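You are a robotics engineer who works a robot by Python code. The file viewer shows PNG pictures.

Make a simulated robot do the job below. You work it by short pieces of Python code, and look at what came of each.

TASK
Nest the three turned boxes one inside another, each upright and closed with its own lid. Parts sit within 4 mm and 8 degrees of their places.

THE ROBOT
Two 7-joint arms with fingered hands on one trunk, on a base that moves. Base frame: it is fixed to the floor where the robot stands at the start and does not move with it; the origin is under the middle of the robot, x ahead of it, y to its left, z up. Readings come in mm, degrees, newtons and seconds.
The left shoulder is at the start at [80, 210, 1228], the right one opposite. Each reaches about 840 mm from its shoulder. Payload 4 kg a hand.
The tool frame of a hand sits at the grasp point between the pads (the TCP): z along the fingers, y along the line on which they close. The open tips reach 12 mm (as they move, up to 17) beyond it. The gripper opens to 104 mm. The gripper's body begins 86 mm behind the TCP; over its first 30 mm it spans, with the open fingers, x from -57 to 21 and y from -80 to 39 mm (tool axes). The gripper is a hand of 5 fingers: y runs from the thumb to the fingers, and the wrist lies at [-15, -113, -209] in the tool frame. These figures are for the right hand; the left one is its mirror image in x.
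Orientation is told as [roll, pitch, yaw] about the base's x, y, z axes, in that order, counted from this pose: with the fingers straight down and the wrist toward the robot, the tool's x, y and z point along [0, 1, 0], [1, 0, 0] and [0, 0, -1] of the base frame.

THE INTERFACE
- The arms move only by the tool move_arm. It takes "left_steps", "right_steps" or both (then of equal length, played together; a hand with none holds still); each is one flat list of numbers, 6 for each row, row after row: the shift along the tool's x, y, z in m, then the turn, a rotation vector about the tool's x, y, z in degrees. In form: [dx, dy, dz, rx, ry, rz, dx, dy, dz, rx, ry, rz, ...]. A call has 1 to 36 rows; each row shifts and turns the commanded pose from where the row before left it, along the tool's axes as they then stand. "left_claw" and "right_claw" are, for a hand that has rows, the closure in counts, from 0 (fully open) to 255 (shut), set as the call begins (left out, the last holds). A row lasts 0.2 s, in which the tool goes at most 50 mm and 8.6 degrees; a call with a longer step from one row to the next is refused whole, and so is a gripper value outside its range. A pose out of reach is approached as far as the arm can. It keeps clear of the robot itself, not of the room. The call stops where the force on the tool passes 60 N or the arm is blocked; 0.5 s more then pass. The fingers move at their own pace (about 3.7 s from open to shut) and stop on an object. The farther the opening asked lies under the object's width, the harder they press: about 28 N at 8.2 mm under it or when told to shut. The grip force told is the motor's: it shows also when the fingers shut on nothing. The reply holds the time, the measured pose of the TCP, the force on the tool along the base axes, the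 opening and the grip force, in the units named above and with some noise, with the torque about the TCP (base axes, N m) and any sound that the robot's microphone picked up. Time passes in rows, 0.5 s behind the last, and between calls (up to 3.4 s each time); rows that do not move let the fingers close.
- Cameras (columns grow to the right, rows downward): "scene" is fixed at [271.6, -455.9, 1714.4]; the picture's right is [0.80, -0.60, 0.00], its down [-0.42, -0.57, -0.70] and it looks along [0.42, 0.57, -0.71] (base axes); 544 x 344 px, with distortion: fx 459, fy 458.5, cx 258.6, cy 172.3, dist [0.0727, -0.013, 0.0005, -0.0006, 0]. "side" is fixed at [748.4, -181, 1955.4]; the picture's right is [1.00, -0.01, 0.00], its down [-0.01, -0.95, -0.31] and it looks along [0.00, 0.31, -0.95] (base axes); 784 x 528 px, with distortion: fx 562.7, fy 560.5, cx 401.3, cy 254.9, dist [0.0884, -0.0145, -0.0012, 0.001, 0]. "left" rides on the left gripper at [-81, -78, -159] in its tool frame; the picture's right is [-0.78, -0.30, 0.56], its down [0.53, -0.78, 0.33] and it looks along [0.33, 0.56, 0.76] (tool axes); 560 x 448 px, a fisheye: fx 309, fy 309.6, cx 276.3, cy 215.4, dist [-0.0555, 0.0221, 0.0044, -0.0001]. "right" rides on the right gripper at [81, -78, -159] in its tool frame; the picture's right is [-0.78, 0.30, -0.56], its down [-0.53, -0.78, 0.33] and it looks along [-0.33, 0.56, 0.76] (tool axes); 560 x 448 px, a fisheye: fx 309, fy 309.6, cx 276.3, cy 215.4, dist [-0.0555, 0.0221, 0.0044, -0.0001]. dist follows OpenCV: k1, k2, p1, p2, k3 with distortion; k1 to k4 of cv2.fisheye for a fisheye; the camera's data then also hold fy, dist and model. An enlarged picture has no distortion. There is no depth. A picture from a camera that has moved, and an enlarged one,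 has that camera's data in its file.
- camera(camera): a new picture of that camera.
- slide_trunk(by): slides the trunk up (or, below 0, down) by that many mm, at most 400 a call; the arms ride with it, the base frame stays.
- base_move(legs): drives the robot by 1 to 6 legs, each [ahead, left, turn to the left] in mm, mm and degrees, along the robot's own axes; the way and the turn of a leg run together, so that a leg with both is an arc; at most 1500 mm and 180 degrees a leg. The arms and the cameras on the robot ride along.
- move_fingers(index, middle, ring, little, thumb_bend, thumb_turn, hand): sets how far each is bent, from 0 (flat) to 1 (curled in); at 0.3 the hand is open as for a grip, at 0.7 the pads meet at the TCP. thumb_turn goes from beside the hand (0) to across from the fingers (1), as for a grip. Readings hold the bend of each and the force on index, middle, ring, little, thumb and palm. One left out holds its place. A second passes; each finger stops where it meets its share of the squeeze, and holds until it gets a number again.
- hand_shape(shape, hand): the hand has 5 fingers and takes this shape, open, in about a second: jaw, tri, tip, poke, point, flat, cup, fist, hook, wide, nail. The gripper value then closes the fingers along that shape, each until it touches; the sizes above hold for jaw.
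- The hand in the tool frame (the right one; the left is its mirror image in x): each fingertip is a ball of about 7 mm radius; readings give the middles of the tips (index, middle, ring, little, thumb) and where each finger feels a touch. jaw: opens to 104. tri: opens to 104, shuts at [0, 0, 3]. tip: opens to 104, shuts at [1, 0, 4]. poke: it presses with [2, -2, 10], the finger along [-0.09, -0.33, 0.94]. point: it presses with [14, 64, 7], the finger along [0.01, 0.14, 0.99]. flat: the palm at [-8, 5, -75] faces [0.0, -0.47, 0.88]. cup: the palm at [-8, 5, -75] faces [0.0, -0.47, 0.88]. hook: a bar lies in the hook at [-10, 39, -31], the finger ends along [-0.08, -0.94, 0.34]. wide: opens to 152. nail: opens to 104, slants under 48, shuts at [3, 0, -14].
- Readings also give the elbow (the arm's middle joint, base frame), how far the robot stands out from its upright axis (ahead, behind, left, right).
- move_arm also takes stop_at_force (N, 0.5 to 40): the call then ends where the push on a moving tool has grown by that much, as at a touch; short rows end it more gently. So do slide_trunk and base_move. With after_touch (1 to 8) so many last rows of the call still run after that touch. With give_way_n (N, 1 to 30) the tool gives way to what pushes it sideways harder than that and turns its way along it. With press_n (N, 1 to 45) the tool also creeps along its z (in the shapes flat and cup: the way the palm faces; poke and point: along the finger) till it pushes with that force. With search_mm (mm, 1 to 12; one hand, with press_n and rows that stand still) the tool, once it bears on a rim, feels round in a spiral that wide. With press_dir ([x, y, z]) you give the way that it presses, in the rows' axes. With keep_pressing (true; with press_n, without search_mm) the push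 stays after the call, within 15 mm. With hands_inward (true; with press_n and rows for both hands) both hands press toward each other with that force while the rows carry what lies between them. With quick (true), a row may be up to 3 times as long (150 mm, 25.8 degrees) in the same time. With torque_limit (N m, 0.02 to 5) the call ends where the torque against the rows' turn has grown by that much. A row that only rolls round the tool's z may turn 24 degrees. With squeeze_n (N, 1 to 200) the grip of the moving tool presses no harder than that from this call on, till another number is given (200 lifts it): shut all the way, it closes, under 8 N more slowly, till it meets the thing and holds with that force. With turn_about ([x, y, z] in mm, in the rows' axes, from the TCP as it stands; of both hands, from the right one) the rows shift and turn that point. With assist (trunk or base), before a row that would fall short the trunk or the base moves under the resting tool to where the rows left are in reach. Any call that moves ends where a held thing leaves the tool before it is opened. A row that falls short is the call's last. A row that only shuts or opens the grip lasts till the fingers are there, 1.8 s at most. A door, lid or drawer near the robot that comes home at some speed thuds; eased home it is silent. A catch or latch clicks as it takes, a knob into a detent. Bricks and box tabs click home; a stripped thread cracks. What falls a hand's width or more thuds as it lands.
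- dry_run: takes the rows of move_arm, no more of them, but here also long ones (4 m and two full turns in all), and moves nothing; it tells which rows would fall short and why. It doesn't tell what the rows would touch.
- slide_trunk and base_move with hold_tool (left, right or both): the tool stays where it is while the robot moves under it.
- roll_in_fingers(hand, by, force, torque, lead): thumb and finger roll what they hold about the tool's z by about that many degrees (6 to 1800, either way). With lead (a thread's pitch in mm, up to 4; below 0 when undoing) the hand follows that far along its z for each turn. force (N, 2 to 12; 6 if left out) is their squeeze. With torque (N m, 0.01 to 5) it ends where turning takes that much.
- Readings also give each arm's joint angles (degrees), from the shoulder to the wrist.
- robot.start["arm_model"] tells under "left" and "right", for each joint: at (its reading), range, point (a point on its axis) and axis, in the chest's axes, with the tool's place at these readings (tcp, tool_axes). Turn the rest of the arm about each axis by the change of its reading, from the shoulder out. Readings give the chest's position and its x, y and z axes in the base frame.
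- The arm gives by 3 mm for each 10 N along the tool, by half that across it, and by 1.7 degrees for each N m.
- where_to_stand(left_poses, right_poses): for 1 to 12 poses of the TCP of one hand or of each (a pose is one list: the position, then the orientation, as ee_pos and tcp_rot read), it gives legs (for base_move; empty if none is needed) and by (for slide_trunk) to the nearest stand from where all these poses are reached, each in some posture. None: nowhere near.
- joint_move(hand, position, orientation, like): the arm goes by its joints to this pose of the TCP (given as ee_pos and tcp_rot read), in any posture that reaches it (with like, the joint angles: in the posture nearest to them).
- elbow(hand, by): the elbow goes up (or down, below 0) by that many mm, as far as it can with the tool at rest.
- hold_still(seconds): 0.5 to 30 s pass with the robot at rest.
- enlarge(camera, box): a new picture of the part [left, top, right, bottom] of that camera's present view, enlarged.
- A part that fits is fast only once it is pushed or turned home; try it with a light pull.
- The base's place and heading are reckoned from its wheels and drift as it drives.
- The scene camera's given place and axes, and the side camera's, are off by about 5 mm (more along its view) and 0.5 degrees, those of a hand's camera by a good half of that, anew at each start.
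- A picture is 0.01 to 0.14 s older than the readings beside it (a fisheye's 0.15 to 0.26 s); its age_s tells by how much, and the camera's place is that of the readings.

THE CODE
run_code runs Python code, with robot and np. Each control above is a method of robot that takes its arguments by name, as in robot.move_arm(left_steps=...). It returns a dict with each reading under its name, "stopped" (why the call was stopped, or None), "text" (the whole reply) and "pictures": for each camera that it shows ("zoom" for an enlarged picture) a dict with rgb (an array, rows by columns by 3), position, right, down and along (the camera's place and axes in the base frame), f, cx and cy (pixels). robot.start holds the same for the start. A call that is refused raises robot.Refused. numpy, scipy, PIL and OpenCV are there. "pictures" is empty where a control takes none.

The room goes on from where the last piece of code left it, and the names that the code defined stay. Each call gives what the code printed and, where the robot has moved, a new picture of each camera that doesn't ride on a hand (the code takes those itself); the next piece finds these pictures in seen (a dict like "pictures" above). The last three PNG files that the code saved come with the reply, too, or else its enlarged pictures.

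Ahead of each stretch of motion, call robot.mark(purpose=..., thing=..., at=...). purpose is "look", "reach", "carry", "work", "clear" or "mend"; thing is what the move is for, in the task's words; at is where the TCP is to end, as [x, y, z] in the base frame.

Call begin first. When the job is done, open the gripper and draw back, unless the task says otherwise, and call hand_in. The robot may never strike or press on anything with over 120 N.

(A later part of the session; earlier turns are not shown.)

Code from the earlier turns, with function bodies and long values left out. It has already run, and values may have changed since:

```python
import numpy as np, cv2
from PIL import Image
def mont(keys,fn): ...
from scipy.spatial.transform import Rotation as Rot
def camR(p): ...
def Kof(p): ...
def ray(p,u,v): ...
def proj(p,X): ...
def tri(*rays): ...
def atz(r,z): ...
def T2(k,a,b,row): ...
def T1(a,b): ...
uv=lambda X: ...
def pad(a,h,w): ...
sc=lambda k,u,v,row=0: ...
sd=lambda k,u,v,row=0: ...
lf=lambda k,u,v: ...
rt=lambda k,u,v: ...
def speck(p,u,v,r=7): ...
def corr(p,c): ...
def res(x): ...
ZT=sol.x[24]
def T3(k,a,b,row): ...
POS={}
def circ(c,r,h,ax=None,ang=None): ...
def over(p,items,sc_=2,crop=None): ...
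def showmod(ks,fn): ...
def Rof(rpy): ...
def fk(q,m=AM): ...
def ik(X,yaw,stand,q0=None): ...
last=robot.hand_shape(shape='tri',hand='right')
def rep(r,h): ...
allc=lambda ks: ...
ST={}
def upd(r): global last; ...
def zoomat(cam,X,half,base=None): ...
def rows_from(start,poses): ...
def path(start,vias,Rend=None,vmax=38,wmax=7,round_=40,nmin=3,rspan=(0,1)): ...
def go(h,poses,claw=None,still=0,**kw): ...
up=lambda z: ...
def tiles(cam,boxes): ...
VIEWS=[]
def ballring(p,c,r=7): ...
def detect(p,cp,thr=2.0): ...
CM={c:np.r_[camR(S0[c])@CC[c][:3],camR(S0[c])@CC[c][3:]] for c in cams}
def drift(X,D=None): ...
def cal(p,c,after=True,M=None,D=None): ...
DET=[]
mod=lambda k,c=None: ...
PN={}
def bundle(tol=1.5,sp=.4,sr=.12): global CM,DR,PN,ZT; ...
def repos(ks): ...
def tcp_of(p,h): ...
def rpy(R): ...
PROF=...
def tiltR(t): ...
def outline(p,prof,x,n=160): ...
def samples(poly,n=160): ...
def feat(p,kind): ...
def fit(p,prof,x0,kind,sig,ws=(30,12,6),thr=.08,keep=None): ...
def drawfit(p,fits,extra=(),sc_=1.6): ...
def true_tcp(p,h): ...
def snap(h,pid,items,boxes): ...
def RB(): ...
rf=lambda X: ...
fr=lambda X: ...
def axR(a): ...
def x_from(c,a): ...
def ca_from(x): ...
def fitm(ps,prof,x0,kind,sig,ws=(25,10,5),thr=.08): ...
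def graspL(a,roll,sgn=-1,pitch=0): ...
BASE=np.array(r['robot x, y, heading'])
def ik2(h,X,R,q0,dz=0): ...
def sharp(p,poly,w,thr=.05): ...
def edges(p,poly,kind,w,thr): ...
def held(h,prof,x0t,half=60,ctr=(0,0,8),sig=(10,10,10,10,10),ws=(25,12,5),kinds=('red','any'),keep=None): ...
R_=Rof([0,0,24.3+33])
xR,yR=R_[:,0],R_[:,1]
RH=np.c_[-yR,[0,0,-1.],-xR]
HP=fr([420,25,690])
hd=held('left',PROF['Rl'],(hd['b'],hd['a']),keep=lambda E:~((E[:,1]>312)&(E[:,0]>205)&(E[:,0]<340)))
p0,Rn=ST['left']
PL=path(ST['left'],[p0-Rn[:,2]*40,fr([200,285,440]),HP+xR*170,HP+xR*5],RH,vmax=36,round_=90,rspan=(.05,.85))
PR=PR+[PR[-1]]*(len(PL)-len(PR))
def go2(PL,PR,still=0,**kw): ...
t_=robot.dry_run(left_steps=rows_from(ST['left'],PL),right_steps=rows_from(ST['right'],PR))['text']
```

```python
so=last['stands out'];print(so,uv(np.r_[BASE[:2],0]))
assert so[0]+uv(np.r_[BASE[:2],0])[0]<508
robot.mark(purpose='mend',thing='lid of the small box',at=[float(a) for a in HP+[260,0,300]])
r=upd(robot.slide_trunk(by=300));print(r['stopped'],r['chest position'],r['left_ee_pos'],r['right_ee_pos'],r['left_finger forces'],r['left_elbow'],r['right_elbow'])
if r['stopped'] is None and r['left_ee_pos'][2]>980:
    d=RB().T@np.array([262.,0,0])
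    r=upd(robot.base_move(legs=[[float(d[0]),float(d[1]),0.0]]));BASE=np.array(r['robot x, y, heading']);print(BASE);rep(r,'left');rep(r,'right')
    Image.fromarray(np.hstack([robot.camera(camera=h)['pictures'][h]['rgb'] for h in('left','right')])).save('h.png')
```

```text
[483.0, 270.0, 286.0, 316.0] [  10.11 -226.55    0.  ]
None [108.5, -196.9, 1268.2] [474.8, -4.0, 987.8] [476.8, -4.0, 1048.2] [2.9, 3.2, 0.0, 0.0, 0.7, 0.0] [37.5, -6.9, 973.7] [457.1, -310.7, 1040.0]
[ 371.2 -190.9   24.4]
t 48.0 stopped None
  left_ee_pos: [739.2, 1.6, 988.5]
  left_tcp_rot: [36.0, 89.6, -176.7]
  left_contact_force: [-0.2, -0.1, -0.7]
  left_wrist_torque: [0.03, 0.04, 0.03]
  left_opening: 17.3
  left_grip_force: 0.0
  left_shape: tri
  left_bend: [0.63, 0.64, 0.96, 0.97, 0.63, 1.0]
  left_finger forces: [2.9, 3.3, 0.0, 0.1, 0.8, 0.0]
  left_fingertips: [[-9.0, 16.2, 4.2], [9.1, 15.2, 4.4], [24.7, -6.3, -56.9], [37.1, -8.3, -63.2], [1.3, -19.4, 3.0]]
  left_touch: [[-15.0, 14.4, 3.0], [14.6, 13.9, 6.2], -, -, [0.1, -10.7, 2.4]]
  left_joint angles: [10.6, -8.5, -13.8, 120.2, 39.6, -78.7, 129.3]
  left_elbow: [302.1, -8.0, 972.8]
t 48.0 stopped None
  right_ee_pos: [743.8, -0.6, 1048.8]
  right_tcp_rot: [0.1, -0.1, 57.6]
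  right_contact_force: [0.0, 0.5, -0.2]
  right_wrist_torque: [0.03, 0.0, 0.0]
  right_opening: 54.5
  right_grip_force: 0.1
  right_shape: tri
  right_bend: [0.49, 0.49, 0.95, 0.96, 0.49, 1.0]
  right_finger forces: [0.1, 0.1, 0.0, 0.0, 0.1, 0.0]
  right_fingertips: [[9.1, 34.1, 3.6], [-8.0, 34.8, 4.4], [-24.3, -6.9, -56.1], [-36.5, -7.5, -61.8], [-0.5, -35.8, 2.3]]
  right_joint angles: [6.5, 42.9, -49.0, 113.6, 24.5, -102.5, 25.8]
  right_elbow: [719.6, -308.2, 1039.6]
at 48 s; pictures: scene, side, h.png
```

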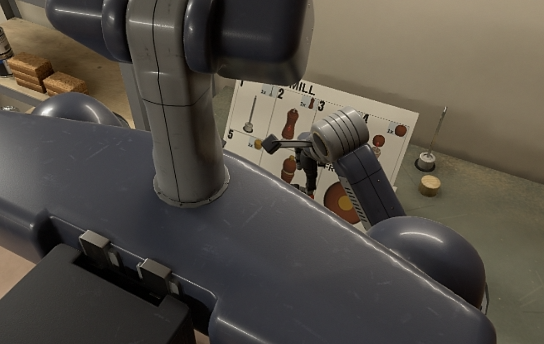

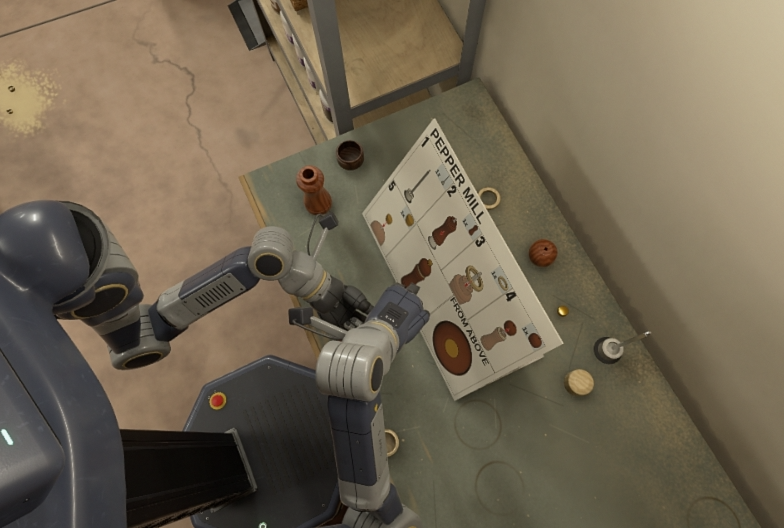

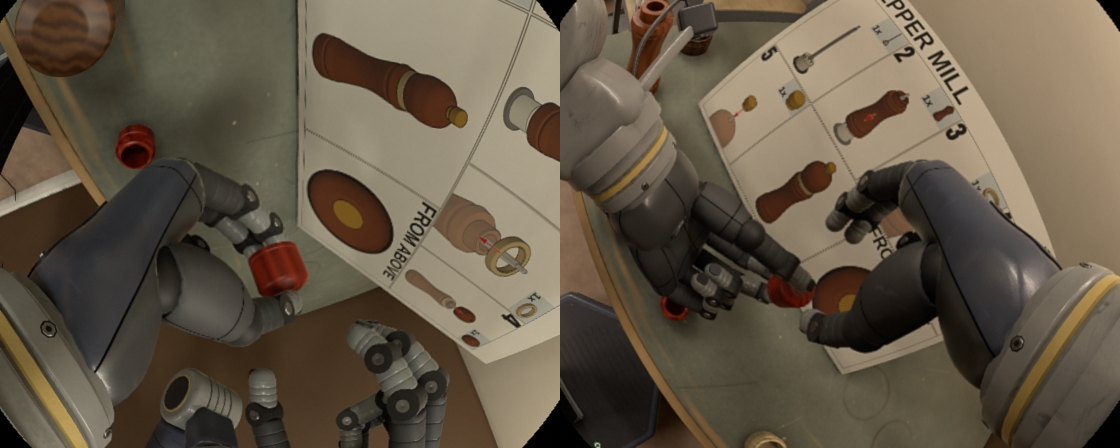

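```python
kL=lambda E:~((E[:,1]>312)&(E[:,0]>205)&(E[:,0]<340))
hd=held('left',PROF['Rl'],(hd['b'],hd['a']),keep=kL)
H=robot.camera(camera='right')['pictures']['right'];X,R=tcp_of(H,'right')
b=R.T@(hd['x'][:3]-X);a=R.T@tiltR(hd['x'][3:])[:,2];print('in right tool (from left cam)',b,a)
Wr=zoomat('right',hd['x'][:3]+up(12),45,cal(H,'right'));pr=cal(Wr,'right')
tipsR=X+np.array(last['right_fingertips'])@R.T
Wl=cal(robot.enlarge(camera='left',box=[220,230,410,420])['pictures']['zoom'],'left')
Image.fromarray(np.hstack([drawfit(pr,[(PROF['Rl'],hd['x'],[])]),drawfit(Wl,[(PROF['Rl'],hd['x'],[])],[ballring(Wl,tipsR[i]) for i in(0,1,4)])])).save('a.png')
p0,Rn=ST['right'];tgt=p0+Rn@(b-[0,0,19])
print(robot.dry_run(right_steps=rows_from(ST['right'],path(ST['right'],[tgt],None,vmax=14)))['text'])
```

```text
fit [743.3   -2.59 973.17   0.79   2.39] n 131 median px 0.55
fit [743.06  -2.39 973.38   0.67   2.44] n 131 median px 0.57
bottom in tool [ 0.91 15.47  6.25] axis [-0.009, -0.999, 0.034]
in right tool (from left cam) [-2.04 -1.65 75.72] [-0.04  0.01 -1.  ]
every row is in reach
right fingertips at the last pose, as now bent (base frame): [[753.0, 31.0, 989.0], [768.0, 22.0, 989.0], [760.0, -22.0, 1049.0], [769.0, -29.0, 1055.0], [723.0, -33.0, 990.0]]
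at 48 s; pictures: scene, side, a.png
```

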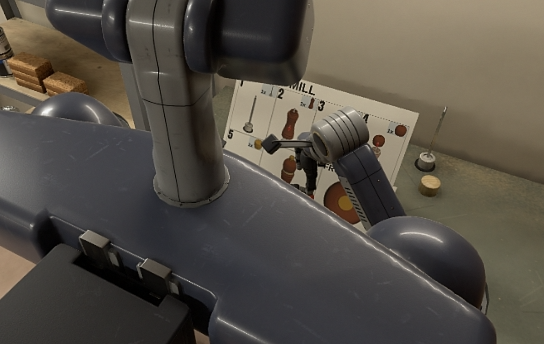

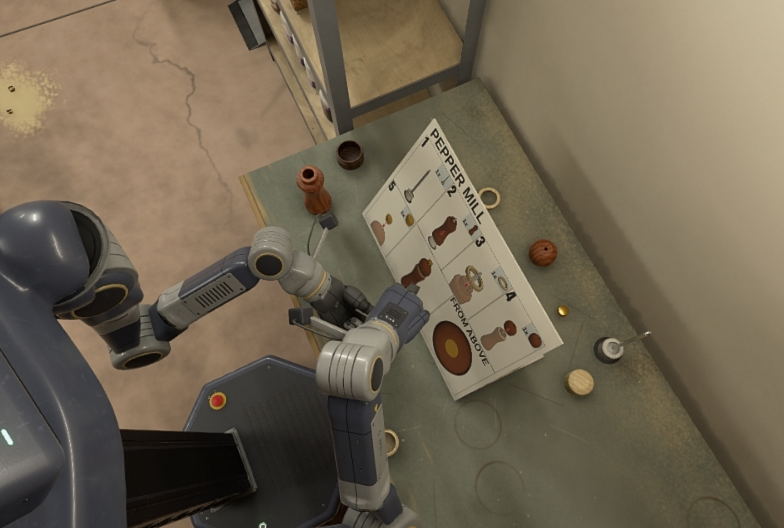

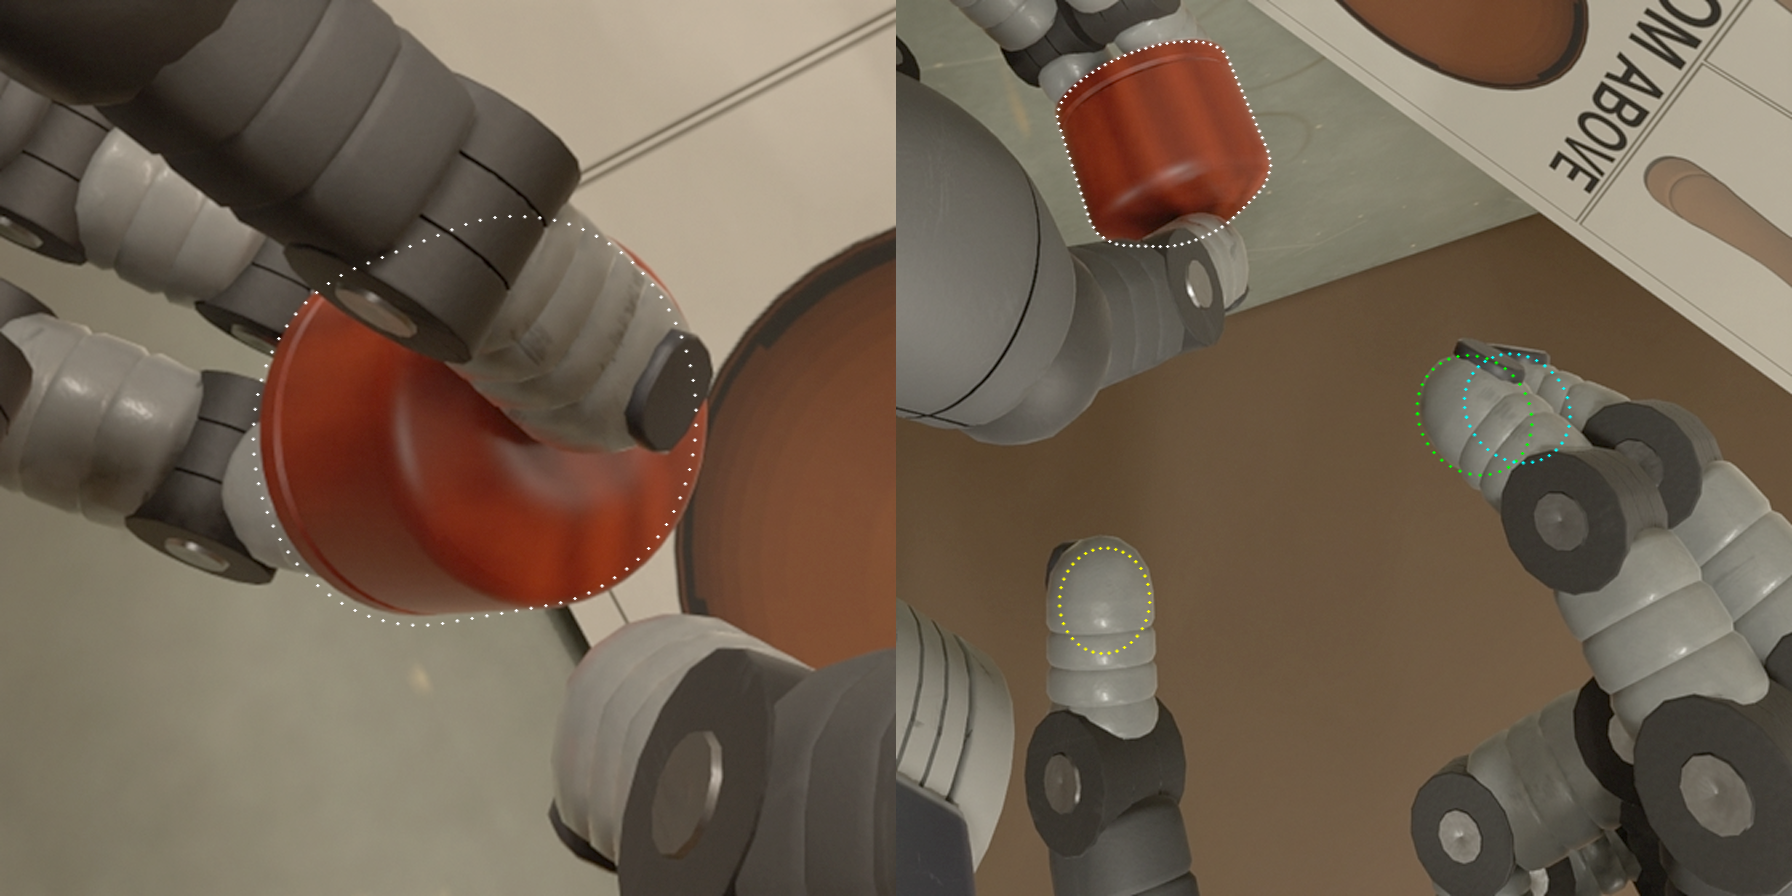

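```python
p0,Rn=ST['right'];bw=p0+Rn@np.array([-2.2,-.7,75.6])
Rt=Rn@Rot.from_rotvec(np.cross([0,0,-1],a)*.85).as_matrix();tgt=bw-Rt@np.array([.2,-.3,19])
robot.mark(purpose='mend',thing='lid of the small box',at=[float(v) for v in tgt])
r=go('right',path(ST['right'],[tgt+up(35),tgt],Rt,vmax=14,round_=15),still=3)
hd=held('left',PROF['Rl'],(hd['b'],hd['a']),keep=lambda E:kL(E)&(E[:,0]<345),kinds=('any',),ws=(8,5),sig=(2,2,2,2,2))
H=robot.camera(camera='right')['pictures']['right'];X,R=tcp_of(H,'right')
b=R.T@(hd['x'][:3]-X);a=R.T@tiltR(hd['x'][3:])[:,2];print('in right tool (from left cam)',b,a,last['left_finger forces'])
pr=cal(zoomat('right',hd['x'][:3]+up(12),65,cal(H,'right')),'right')
tipsR=X+np.array(last['right_fingertips'])@R.T
Wl=cal(robot.enlarge(camera='left',box=[200,185,370,355])['pictures']['zoom'],'left')
Image.fromarray(np.hstack([drawfit(q_,[(PROF['Rl'],hd['x'],[])],[ballring(q_,tipsR[i]) for i in(0,1,4)]) for q_ in(pr,Wl)])).save('a.png')
```

```text
t 49.8 stopped None
  right_ee_pos: [745.2, -3.2, 992.6]
  right_tcp_rot: [2.1, 0.4, 57.6]
  right_contact_force: [0.2, 0.5, -0.2]
  right_mean force: [-0.12, 0.35, -0.11]
  right_wrist_torque: [-0.01, -0.01, -0.01]
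  right_opening: 54.5
  right_grip_force: 0.0
  right_shape: tri
  right_bend: [0.49, 0.49, 0.95, 0.96, 0.49, 1.0]
  right_finger forces: [0.0, 0.0, 0.0, 0.0, 0.0, 0.0]
  right_fingertips: [[9.1, 34.1, 3.6], [-8.0, 34.8, 4.4], [-24.3, -6.9, -56.1], [-36.5, -7.5, -61.8], [-0.5, -35.8, 2.3]]
  right_joint angles: [12.2, 31.9, -53.1, 111.7, 19.6, -92.6, 20.3]
  right_elbow: [679.1, -339.9, 1006.0]
  right joints allow a turn about the tool's z of: [50.0, -200.0]
fit [741.51  -2.3  974.82   2.61   3.54] n 92 median px 0.44
bottom in tool [ 0.74 15.92  5.95] axis [0.009, -0.997, 0.071]
in right tool (from left cam) [ 2.29 -0.18 18.56] [-0.04 -0.01 -1.  ] [2.8, 3.4, 0.1, 0.1, 0.7, 0.1]
at 50 s; pictures: scene, side, a.png
```

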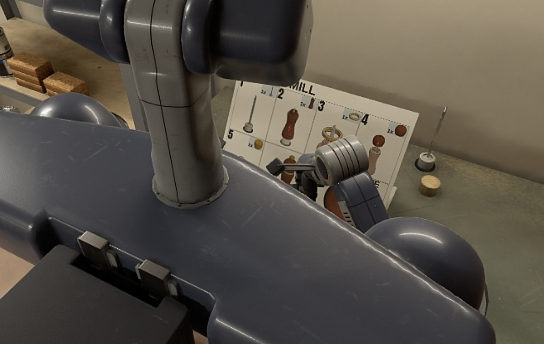

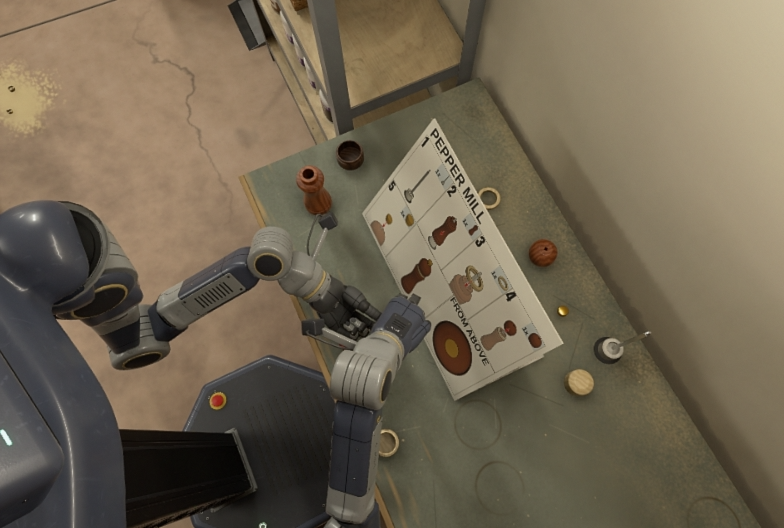

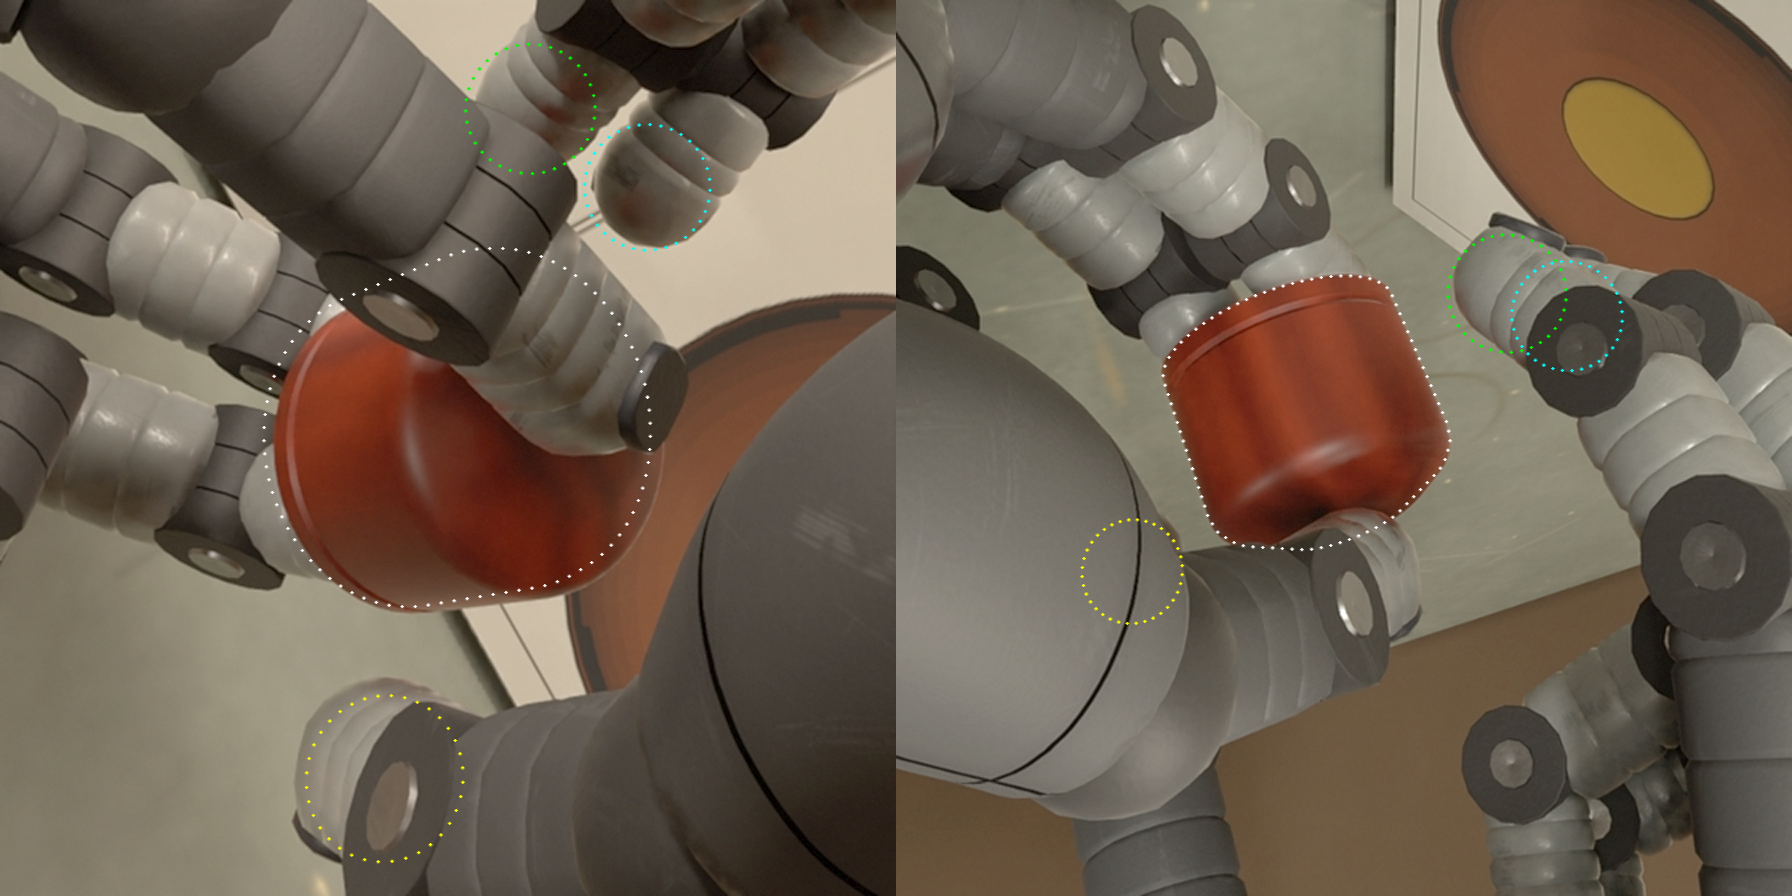

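```python
r=go('right',[],claw=190,squeeze_n=5,still=9);print(r['left_finger forces'],r.get('left_touch'),r['left_fingertips'])
def both():
    H=robot.camera(camera='right')['pictures']['right'];X,R=tcp_of(H,'right')
    a_=zoomat('right',X+R@[0,0,7],65,cal(H,'right'));b_=robot.enlarge(camera='left',box=[200,185,370,355])['pictures']['zoom']
    Image.fromarray(np.hstack([over(a_,[],1.4),over(b_,[],1.4)])).save('a.png')
both()
```

```text
t 52.6 stopped None
  right_ee_pos: [745.1, -3.5, 992.9]
  right_tcp_rot: [2.1, 0.5, 57.6]
  right_contact_force: [-0.4, -1.9, 0.1]
  right_mean force: [-0.74, -1.17, 0.18]
  right_wrist_torque: [-0.03, 0.01, 0.01]
  right_opening: 28.8
  right_grip_force: 4.6
  right_shape: tri
  right_bend: [0.6, 0.6, 1.0, 1.0, 0.59, 1.0]
  right_finger forces: [1.2, 1.2, 0.0, 0.0, 4.4, 0.0]
  right_fingertips: [[8.4, 19.4, 4.2], [-7.7, 20.3, 2.8], [-25.1, -4.8, -63.7], [-36.5, -6.4, -68.3], [0.7, -22.7, 2.7]]
  right_touch: [[7.1, 15.2, 3.9], [-6.6, 15.7, 2.6], -, -, [0.7, -17.1, 2.8]]
  right_joint angles: [12.2, 31.9, -53.1, 111.7, 19.6, -92.7, 20.3]
  right_elbow: [679.1, -339.9, 1006.0]
  right joints allow a turn about the tool's z of: [50.0, -200.0]
[3.2, 4.9, 0.0, 0.1, 0.6, 0.1] [[-13.8, 14.6, 4.6], [13.3, 14.5, 7.7], None, None, [0.2, -10.9, 3.4]] [[-8.9, 16.6, 4.1], [9.1, 15.2, 4.4], [24.7, -6.3, -56.9], [37.1, -8.3, -63.2], [0.3, -18.4, 4.1]]
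at 53 s; pictures: scene, side, a.png
```

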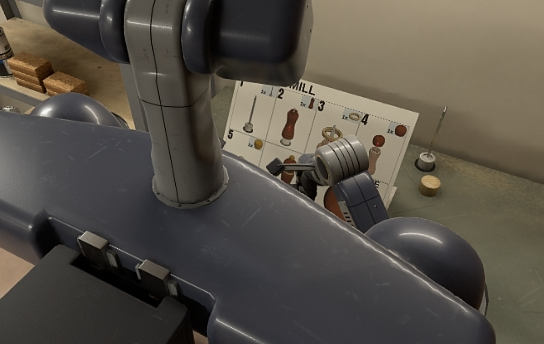

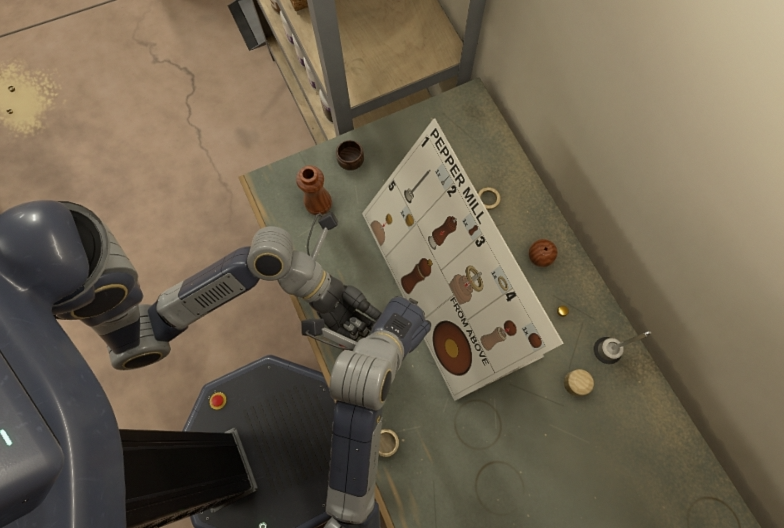

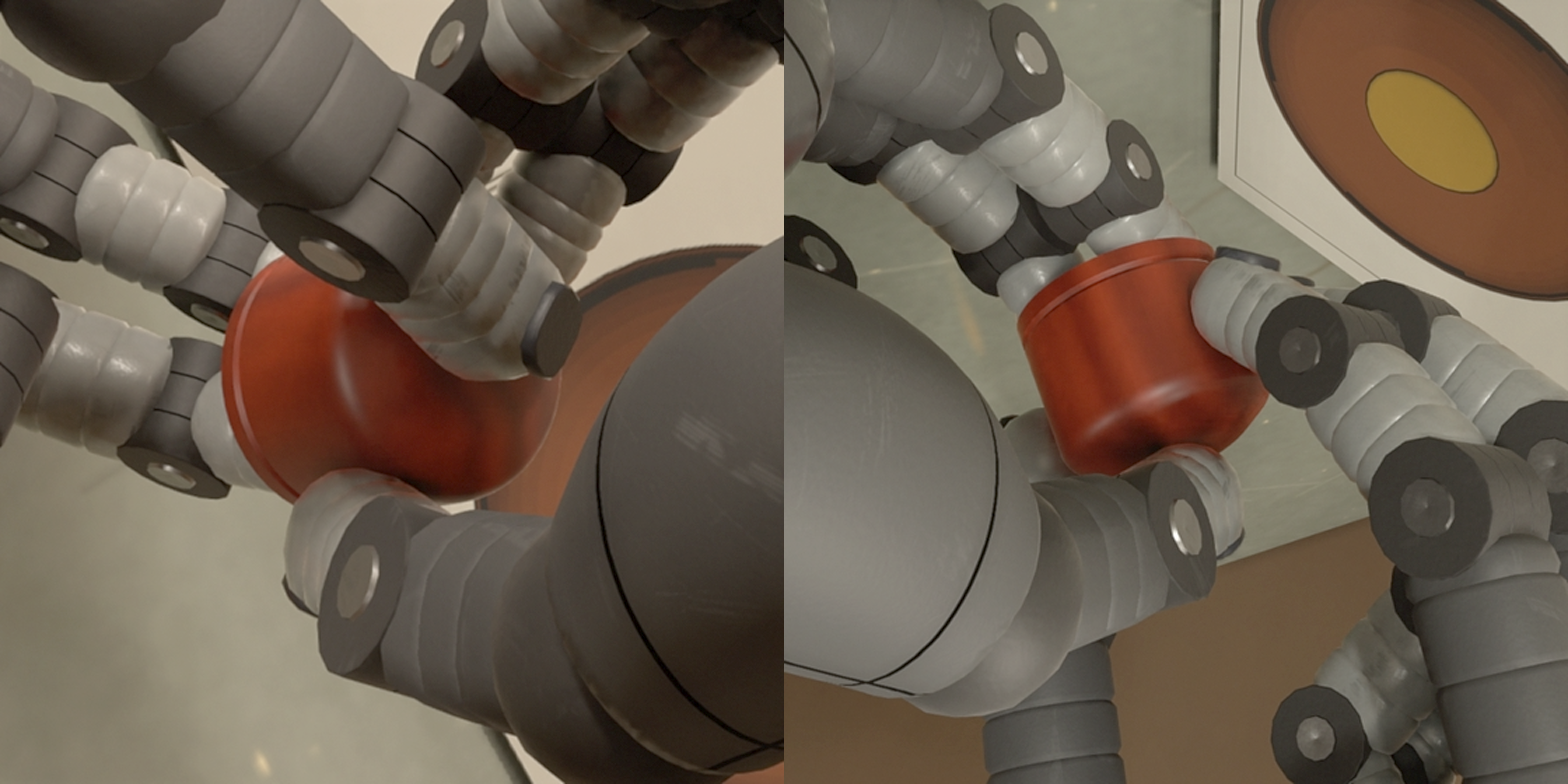

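```python
r=go('right',[],claw=194,squeeze_n=8,still=1);print(r['left_finger forces'])
if min(r['right_finger forces'][:2])>1.0:
    r=go('left',[],claw=160,still=4);rep(r,'right')
both()
kR=lambda E:~((E[:,1]>328)&(E[:,0]>205)&(E[:,0]<320))
hr=held('right',PROF['Rl'],([.5,-.3,18.5],[0,0,-1]),half=65,ctr=(0,0,7),kinds=('any',),ws=(14,8,5),keep=kR,sig=(5,5,5,5,5));Image.fromarray(hr['im']).save('b.png')
```

```text
t 53.3 stopped None
  right_ee_pos: [745.1, -3.5, 992.9]
  right_tcp_rot: [2.1, 0.4, 57.6]
  right_contact_force: [-1.0, -1.9, -0.5]
  right_mean force: [-1.04, -1.69, 0.15]
  right_wrist_torque: [-0.01, -0.02, -0.03]
  right_opening: 28.1
  right_grip_force: 8.1
  right_shape: tri
  right_bend: [0.6, 0.61, 1.0, 1.0, 0.58, 1.0]
  right_finger forces: [3.1, 3.3, 0.0, 0.0, 7.8, 0.0]
  right_fingertips: [[8.4, 19.4, 4.2], [-9.4, 19.3, 3.4], [-25.2, -4.0, -64.7], [-36.8, -5.4, -70.1], [-0.1, -23.0, 2.8]]
  right_touch: [[6.9, 14.5, 4.1], [-6.4, 15.6, 2.6], -, -, [0.8, -17.3, 2.7]]
  right_joint angles: [12.2, 31.9, -53.1, 111.7, 19.6, -92.7, 20.3]
  right_elbow: [679.1, -339.9, 1006.0]
  right joints allow a turn about the tool's z of: [50.0, -200.0]
[3.0, 4.2, 0.0, 0.0, 0.7, 0.1]
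t 55.1 stopped None
  left_ee_pos: [736.7, 1.0, 989.5]
  left_tcp_rot: [34.1, 89.7, -178.6]
  left_contact_force: [-0.3, 0.4, -0.1]
  left_mean force: [0.26, 0.59, 0.1]
  left_wrist_torque: [-0.03, -0.01, 0.01]
  left_opening: 38.4
  left_grip_force: 0.1
  left_shape: tri
  left_bend: [0.55, 0.55, 0.95, 0.96, 0.56, 1.0]
  left_finger forces: [0.0, 0.0, 0.0, 0.0, 0.0, 0.0]
  left_fingertips: [[-9.1, 28.0, 3.8], [7.9, 27.2, 4.1], [25.0, -6.9, -55.5], [36.1, -7.1, -61.9], [0.1, -27.5, 3.3]]
  left_joint angles: [10.6, -8.5, -13.8, 120.3, 39.6, -78.7, 129.3]
  left_elbow: [302.1, -8.0, 972.8]
  left joints allow a turn about the tool's z of: [360.0, -70.0]
t 55.1 stopped None
  right_ee_pos: [745.2, -3.2, 992.8]
  right_tcp_rot: [2.1, 0.4, 57.6]
  right_contact_force: [0.1, -0.6, 0.3]
  right_mean force: [-0.29, -0.46, -0.08]
  right_wrist_torque: [-0.03, 0.01, 0.0]
  right_opening: 28.0
  right_grip_force: 8.5
  right_shape: tri
  right_bend: [0.6, 0.61, 1.0, 1.0, 0.58, 1.0]
  right_finger forces: [3.7, 3.6, 0.0, 0.1, 6.9, 0.0]
  right_fingertips: [[8.4, 19.4, 4.2], [-8.6, 18.6, 3.5], [-25.8, -3.7, -65.3], [-36.8, -5.4, -70.1], [1.1, -22.2, 3.1]]
  right_touch: [[7.4, 14.7, 4.0], [-6.3, 14.7, 3.0], -, -, [1.2, -15.7, 3.1]]
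  right_joint angles: [12.2, 31.9, -53.1, 111.7, 19.6, -92.6, 20.3]
  right_elbow: [679.1, -339.9, 1006.0]
fit [742.45  -2.12 974.36   1.43   7.53] n 98 median px 0.34
bottom in tool [ 1.6   0.42 19.13] axis [-0.087, 0.043, -0.995]
at 55 s; pictures: scene, side, a.png, b.png
```

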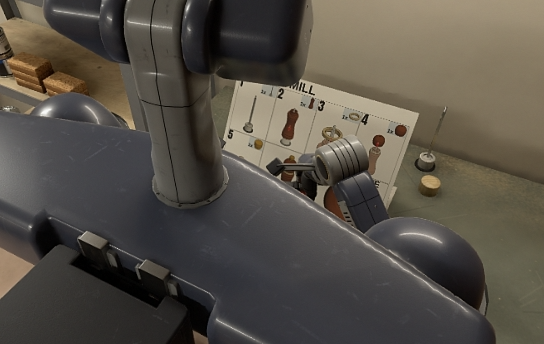

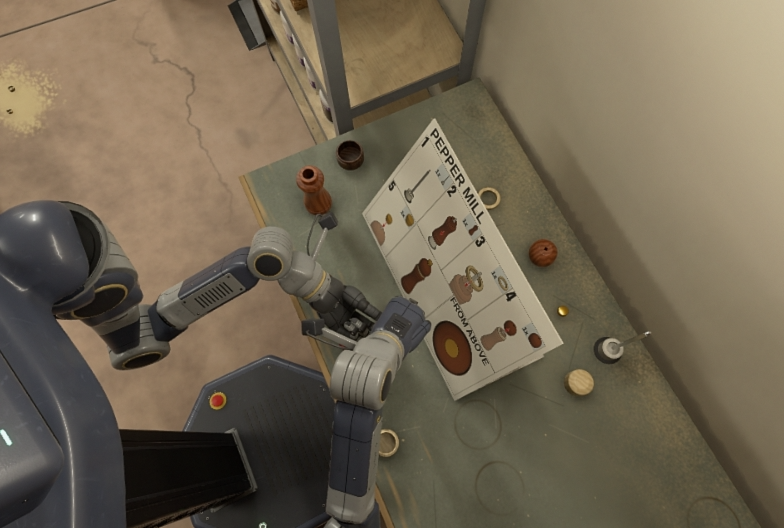

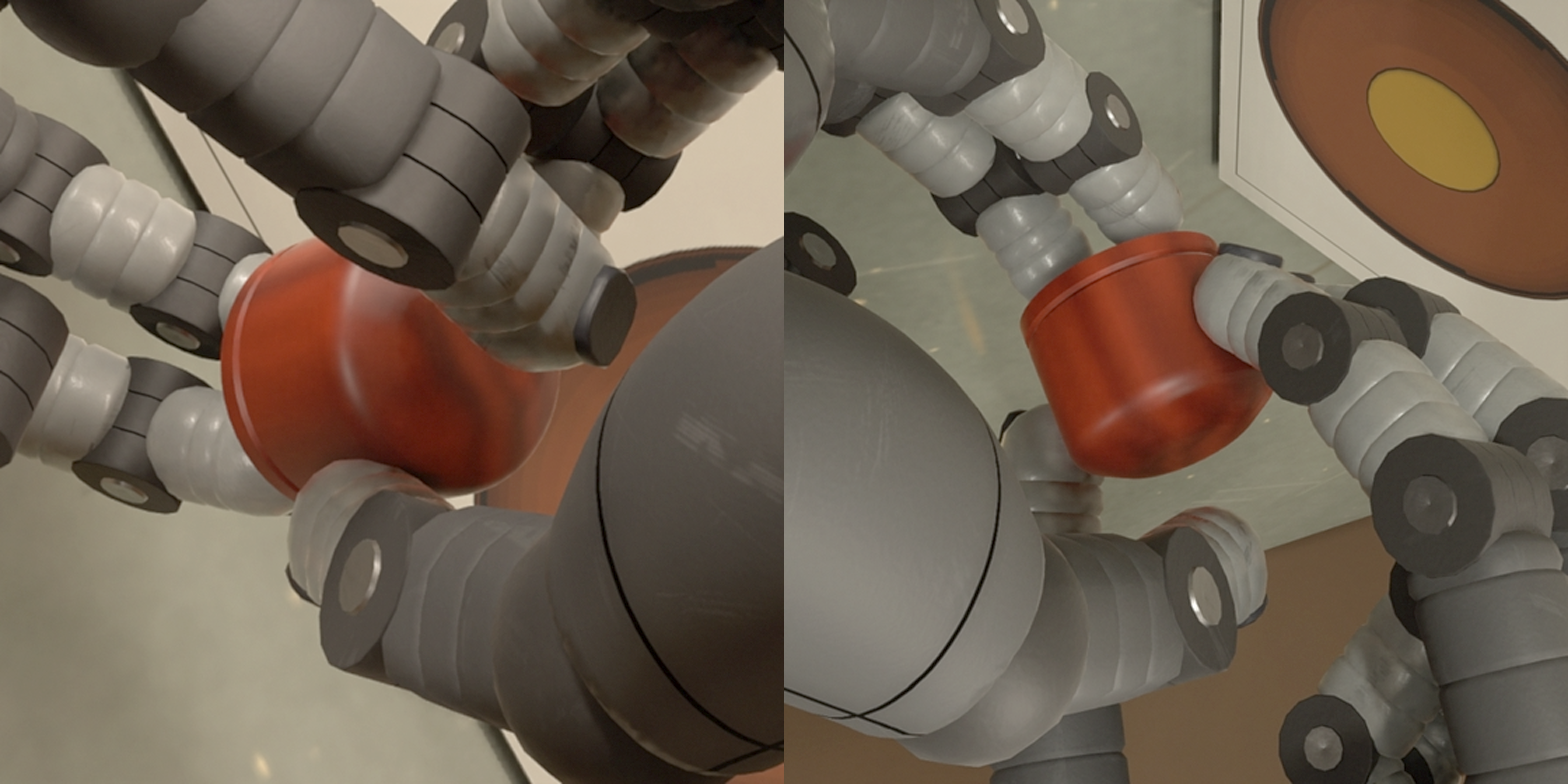

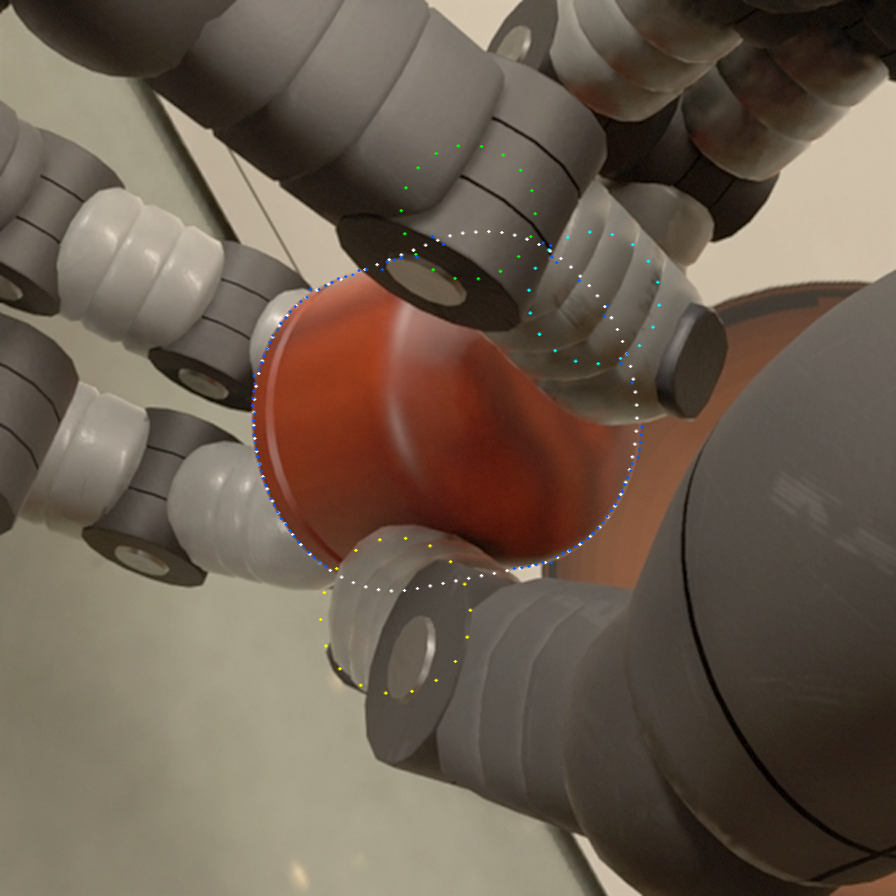

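```python
r=go('right',[],squeeze_n=5,still=8)
prev=hr
hr=held('right',PROF['Rl'],(hr['b'],hr['a']),half=65,ctr=(0,0,7),kinds=('any',),ws=(8,5),keep=kR,sig=(5,5,5,5,5))
Wl=cal(robot.enlarge(camera='left',box=[215,200,345,330])['pictures']['zoom'],'left')
xl,El=fit(Wl,PROF['Rl'],hr['x'],'red',[3,3,3,8,8],ws=(20,10));xl,El=fit(Wl,PROF['Rl'],xl,'any',[3,3,3,8,8],ws=(8,5))
print('left cam: bottom',hr['R'].T@(xl[:3]-hr['X']),'axis',np.round(hr['R'].T@tiltR(xl[3:])[:,2],3).tolist())
Image.fromarray(np.hstack([hr['im'],drawfit(Wl,[(PROF['Rl'],xl,El)])])).save('b.png')
# register the bench anew after the drives
HL=robot.camera(camera='left')['pictures']['left'];VL={'Rb':zoomat('left',POS['Rb']+up(12),50,cal(HL,'left')),'Dl':zoomat('left',POS['Dl']+up(25),65,cal(HL,'left'))}
TL=tiles('left',[[130,10,290,170]])+list(VL.values());TR=tiles('right',[[140,320,268,448],[240,330,358,448]])
Image.fromarray(np.hstack([over(cal(VL[k],'left'),mod(k)[:4],1.3) for k in VL]+[over(cal(TR[0],'right'),mod('Pb')[:4],1.3)])).save('a.png')
```

```text
t 56.8 stopped None
  right_ee_pos: [745.2, -3.2, 992.8]
  right_tcp_rot: [2.1, 0.4, 57.6]
  right_contact_force: [-0.5, 0.4, 0.0]
  right_mean force: [0.04, 0.01, 0.07]
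  right_wrist_torque: [-0.02, 0.03, 0.01]
  right_opening: 27.0
  right_grip_force: 5.1
  right_shape: tri
  right_bend: [0.59, 0.61, 1.0, 1.0, 0.59, 1.0]
  right_finger forces: [2.2, 2.7, 0.0, 0.0, 4.4, 0.1]
  right_fingertips: [[8.4, 19.4, 4.2], [-7.5, 19.9, 4.3], [-25.2, -5.0, -63.9], [-37.3, -5.5, -68.5], [-0.3, -21.7, 2.8]]
  right_touch: [[6.8, 15.4, 4.0], [-6.2, 15.0, 2.6], -, -, [0.3, -15.5, 3.0]]
  right_joint angles: [12.2, 31.9, -53.1, 111.7, 19.6, -92.6, 20.3]
  right_elbow: [679.1, -339.9, 1006.0]
  right joints allow a turn about the tool's z of: [50.0, -200.0]
fit [743.43  -2.69 974.16   0.19   3.45] n 99 median px 0.24
bottom in tool [ 0.46  0.48 19.27] axis [-0.016, 0.023, -1.0]
fit [742.51  -1.39 974.69  -1.48   1.77] n 130 median px 0.49
fit [741.94  -0.41 975.11  -0.68   2.31] n 134 median px 0.49
left cam: bottom [ 2.97  1.59 18.41] axis [0.009, 0.025, -1.0]
at 57 s; pictures: scene, side, b.png
```

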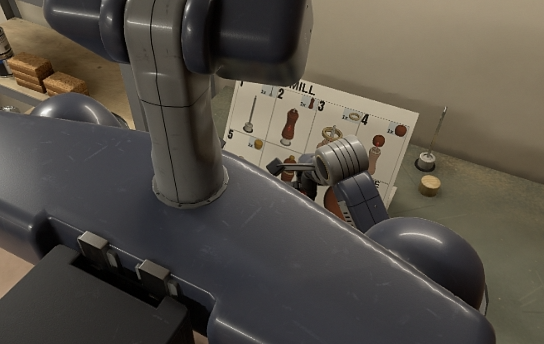

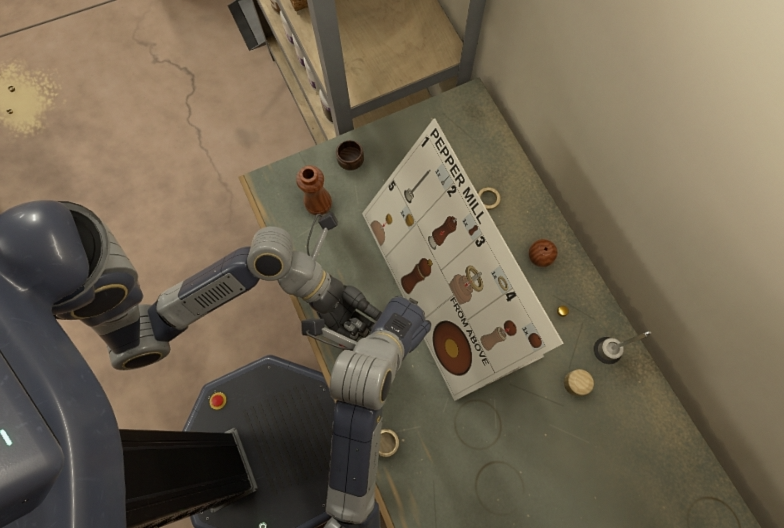

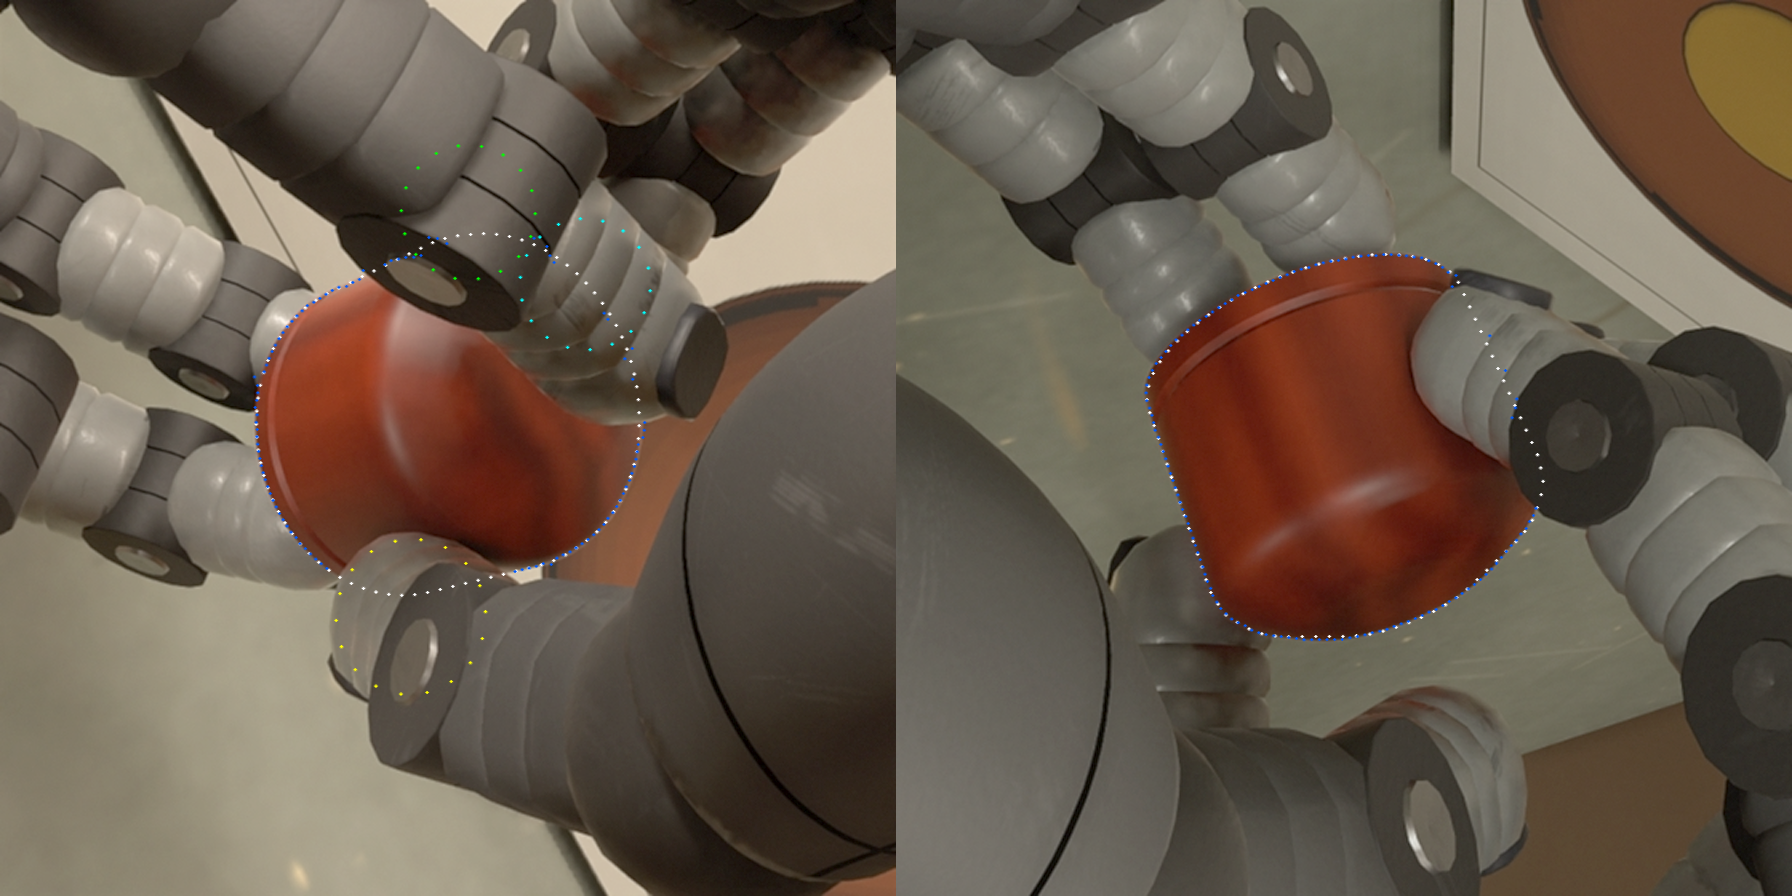

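```python
ob=[(pid,k,atz(ray(cal(p,c,af,CM[c]+PN.get(pid,0)),u,v),ZT)) for (c,pid,p,af),D in zip(VIEWS,DET) for u,v,k,a in D]
cl=[];cen=np.zeros((0,3))
for o in ob:
    dd=np.linalg.norm(cen-o[2],axis=1)
    if len(dd) and dd.min()<1.2: j=dd.argmin();cl[j].append(o);cen[j]=np.mean([x[2] for x in cl[j]],0)
    else: cl.append([o]);cen=np.vstack([cen,o[2]])
SM=np.array([c for c,g in zip(cen,cl) if len({o[0] for o in g})>1 or g[0][0]=='side0']);repos(POS);print(len(SM))
def seen_specks(ps,h): return np.array([atz(ray(cal(p,h),u,v),ZT) for p in ps for u,v,k,a in detect(p,cal(p,h))])
def vote(S,rad=25):
    D=(S[:,None]-SM[None])[...,:2].reshape(-1,2);D=D[np.linalg.norm(D,axis=1)<rad]
    n=(np.linalg.norm(D[:,None]-D[None],axis=2)<1.2).sum(1);d=D[n.argmax()];return D[np.linalg.norm(D-d,axis=1)<1.2].mean(0),int(n.max()),len(S)
SL=seen_specks(TL,'left');SR=seen_specks(TR,'right');print(vote(SL),vote(SR))
Image.fromarray(np.hstack([over(cal(VL[k],'left'),mod(k)[:4],1.1) for k in VL]+[over(cal(TR[0],'right'),mod('Pb')[:4],1.1)])).save('c.png')
```

```text
Db [656.53 392.67 892.9 ] 32.7
Dl [603.36  97.03 906.27] 46.0
Pb [ 726.41 -191.8   886.94] 26.7
Pl [1086.24  -91.32  891.73] 31.5
Rb [654.26  -7.91 881.07] 20.8
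Rl [ 792.59 -120.75  885.08] 24.9
314
(array([0.05, 3.52]), 15, 30) (array([1.53, 1.94]), 31, 41)
at 57 s; pictures: c.png
```

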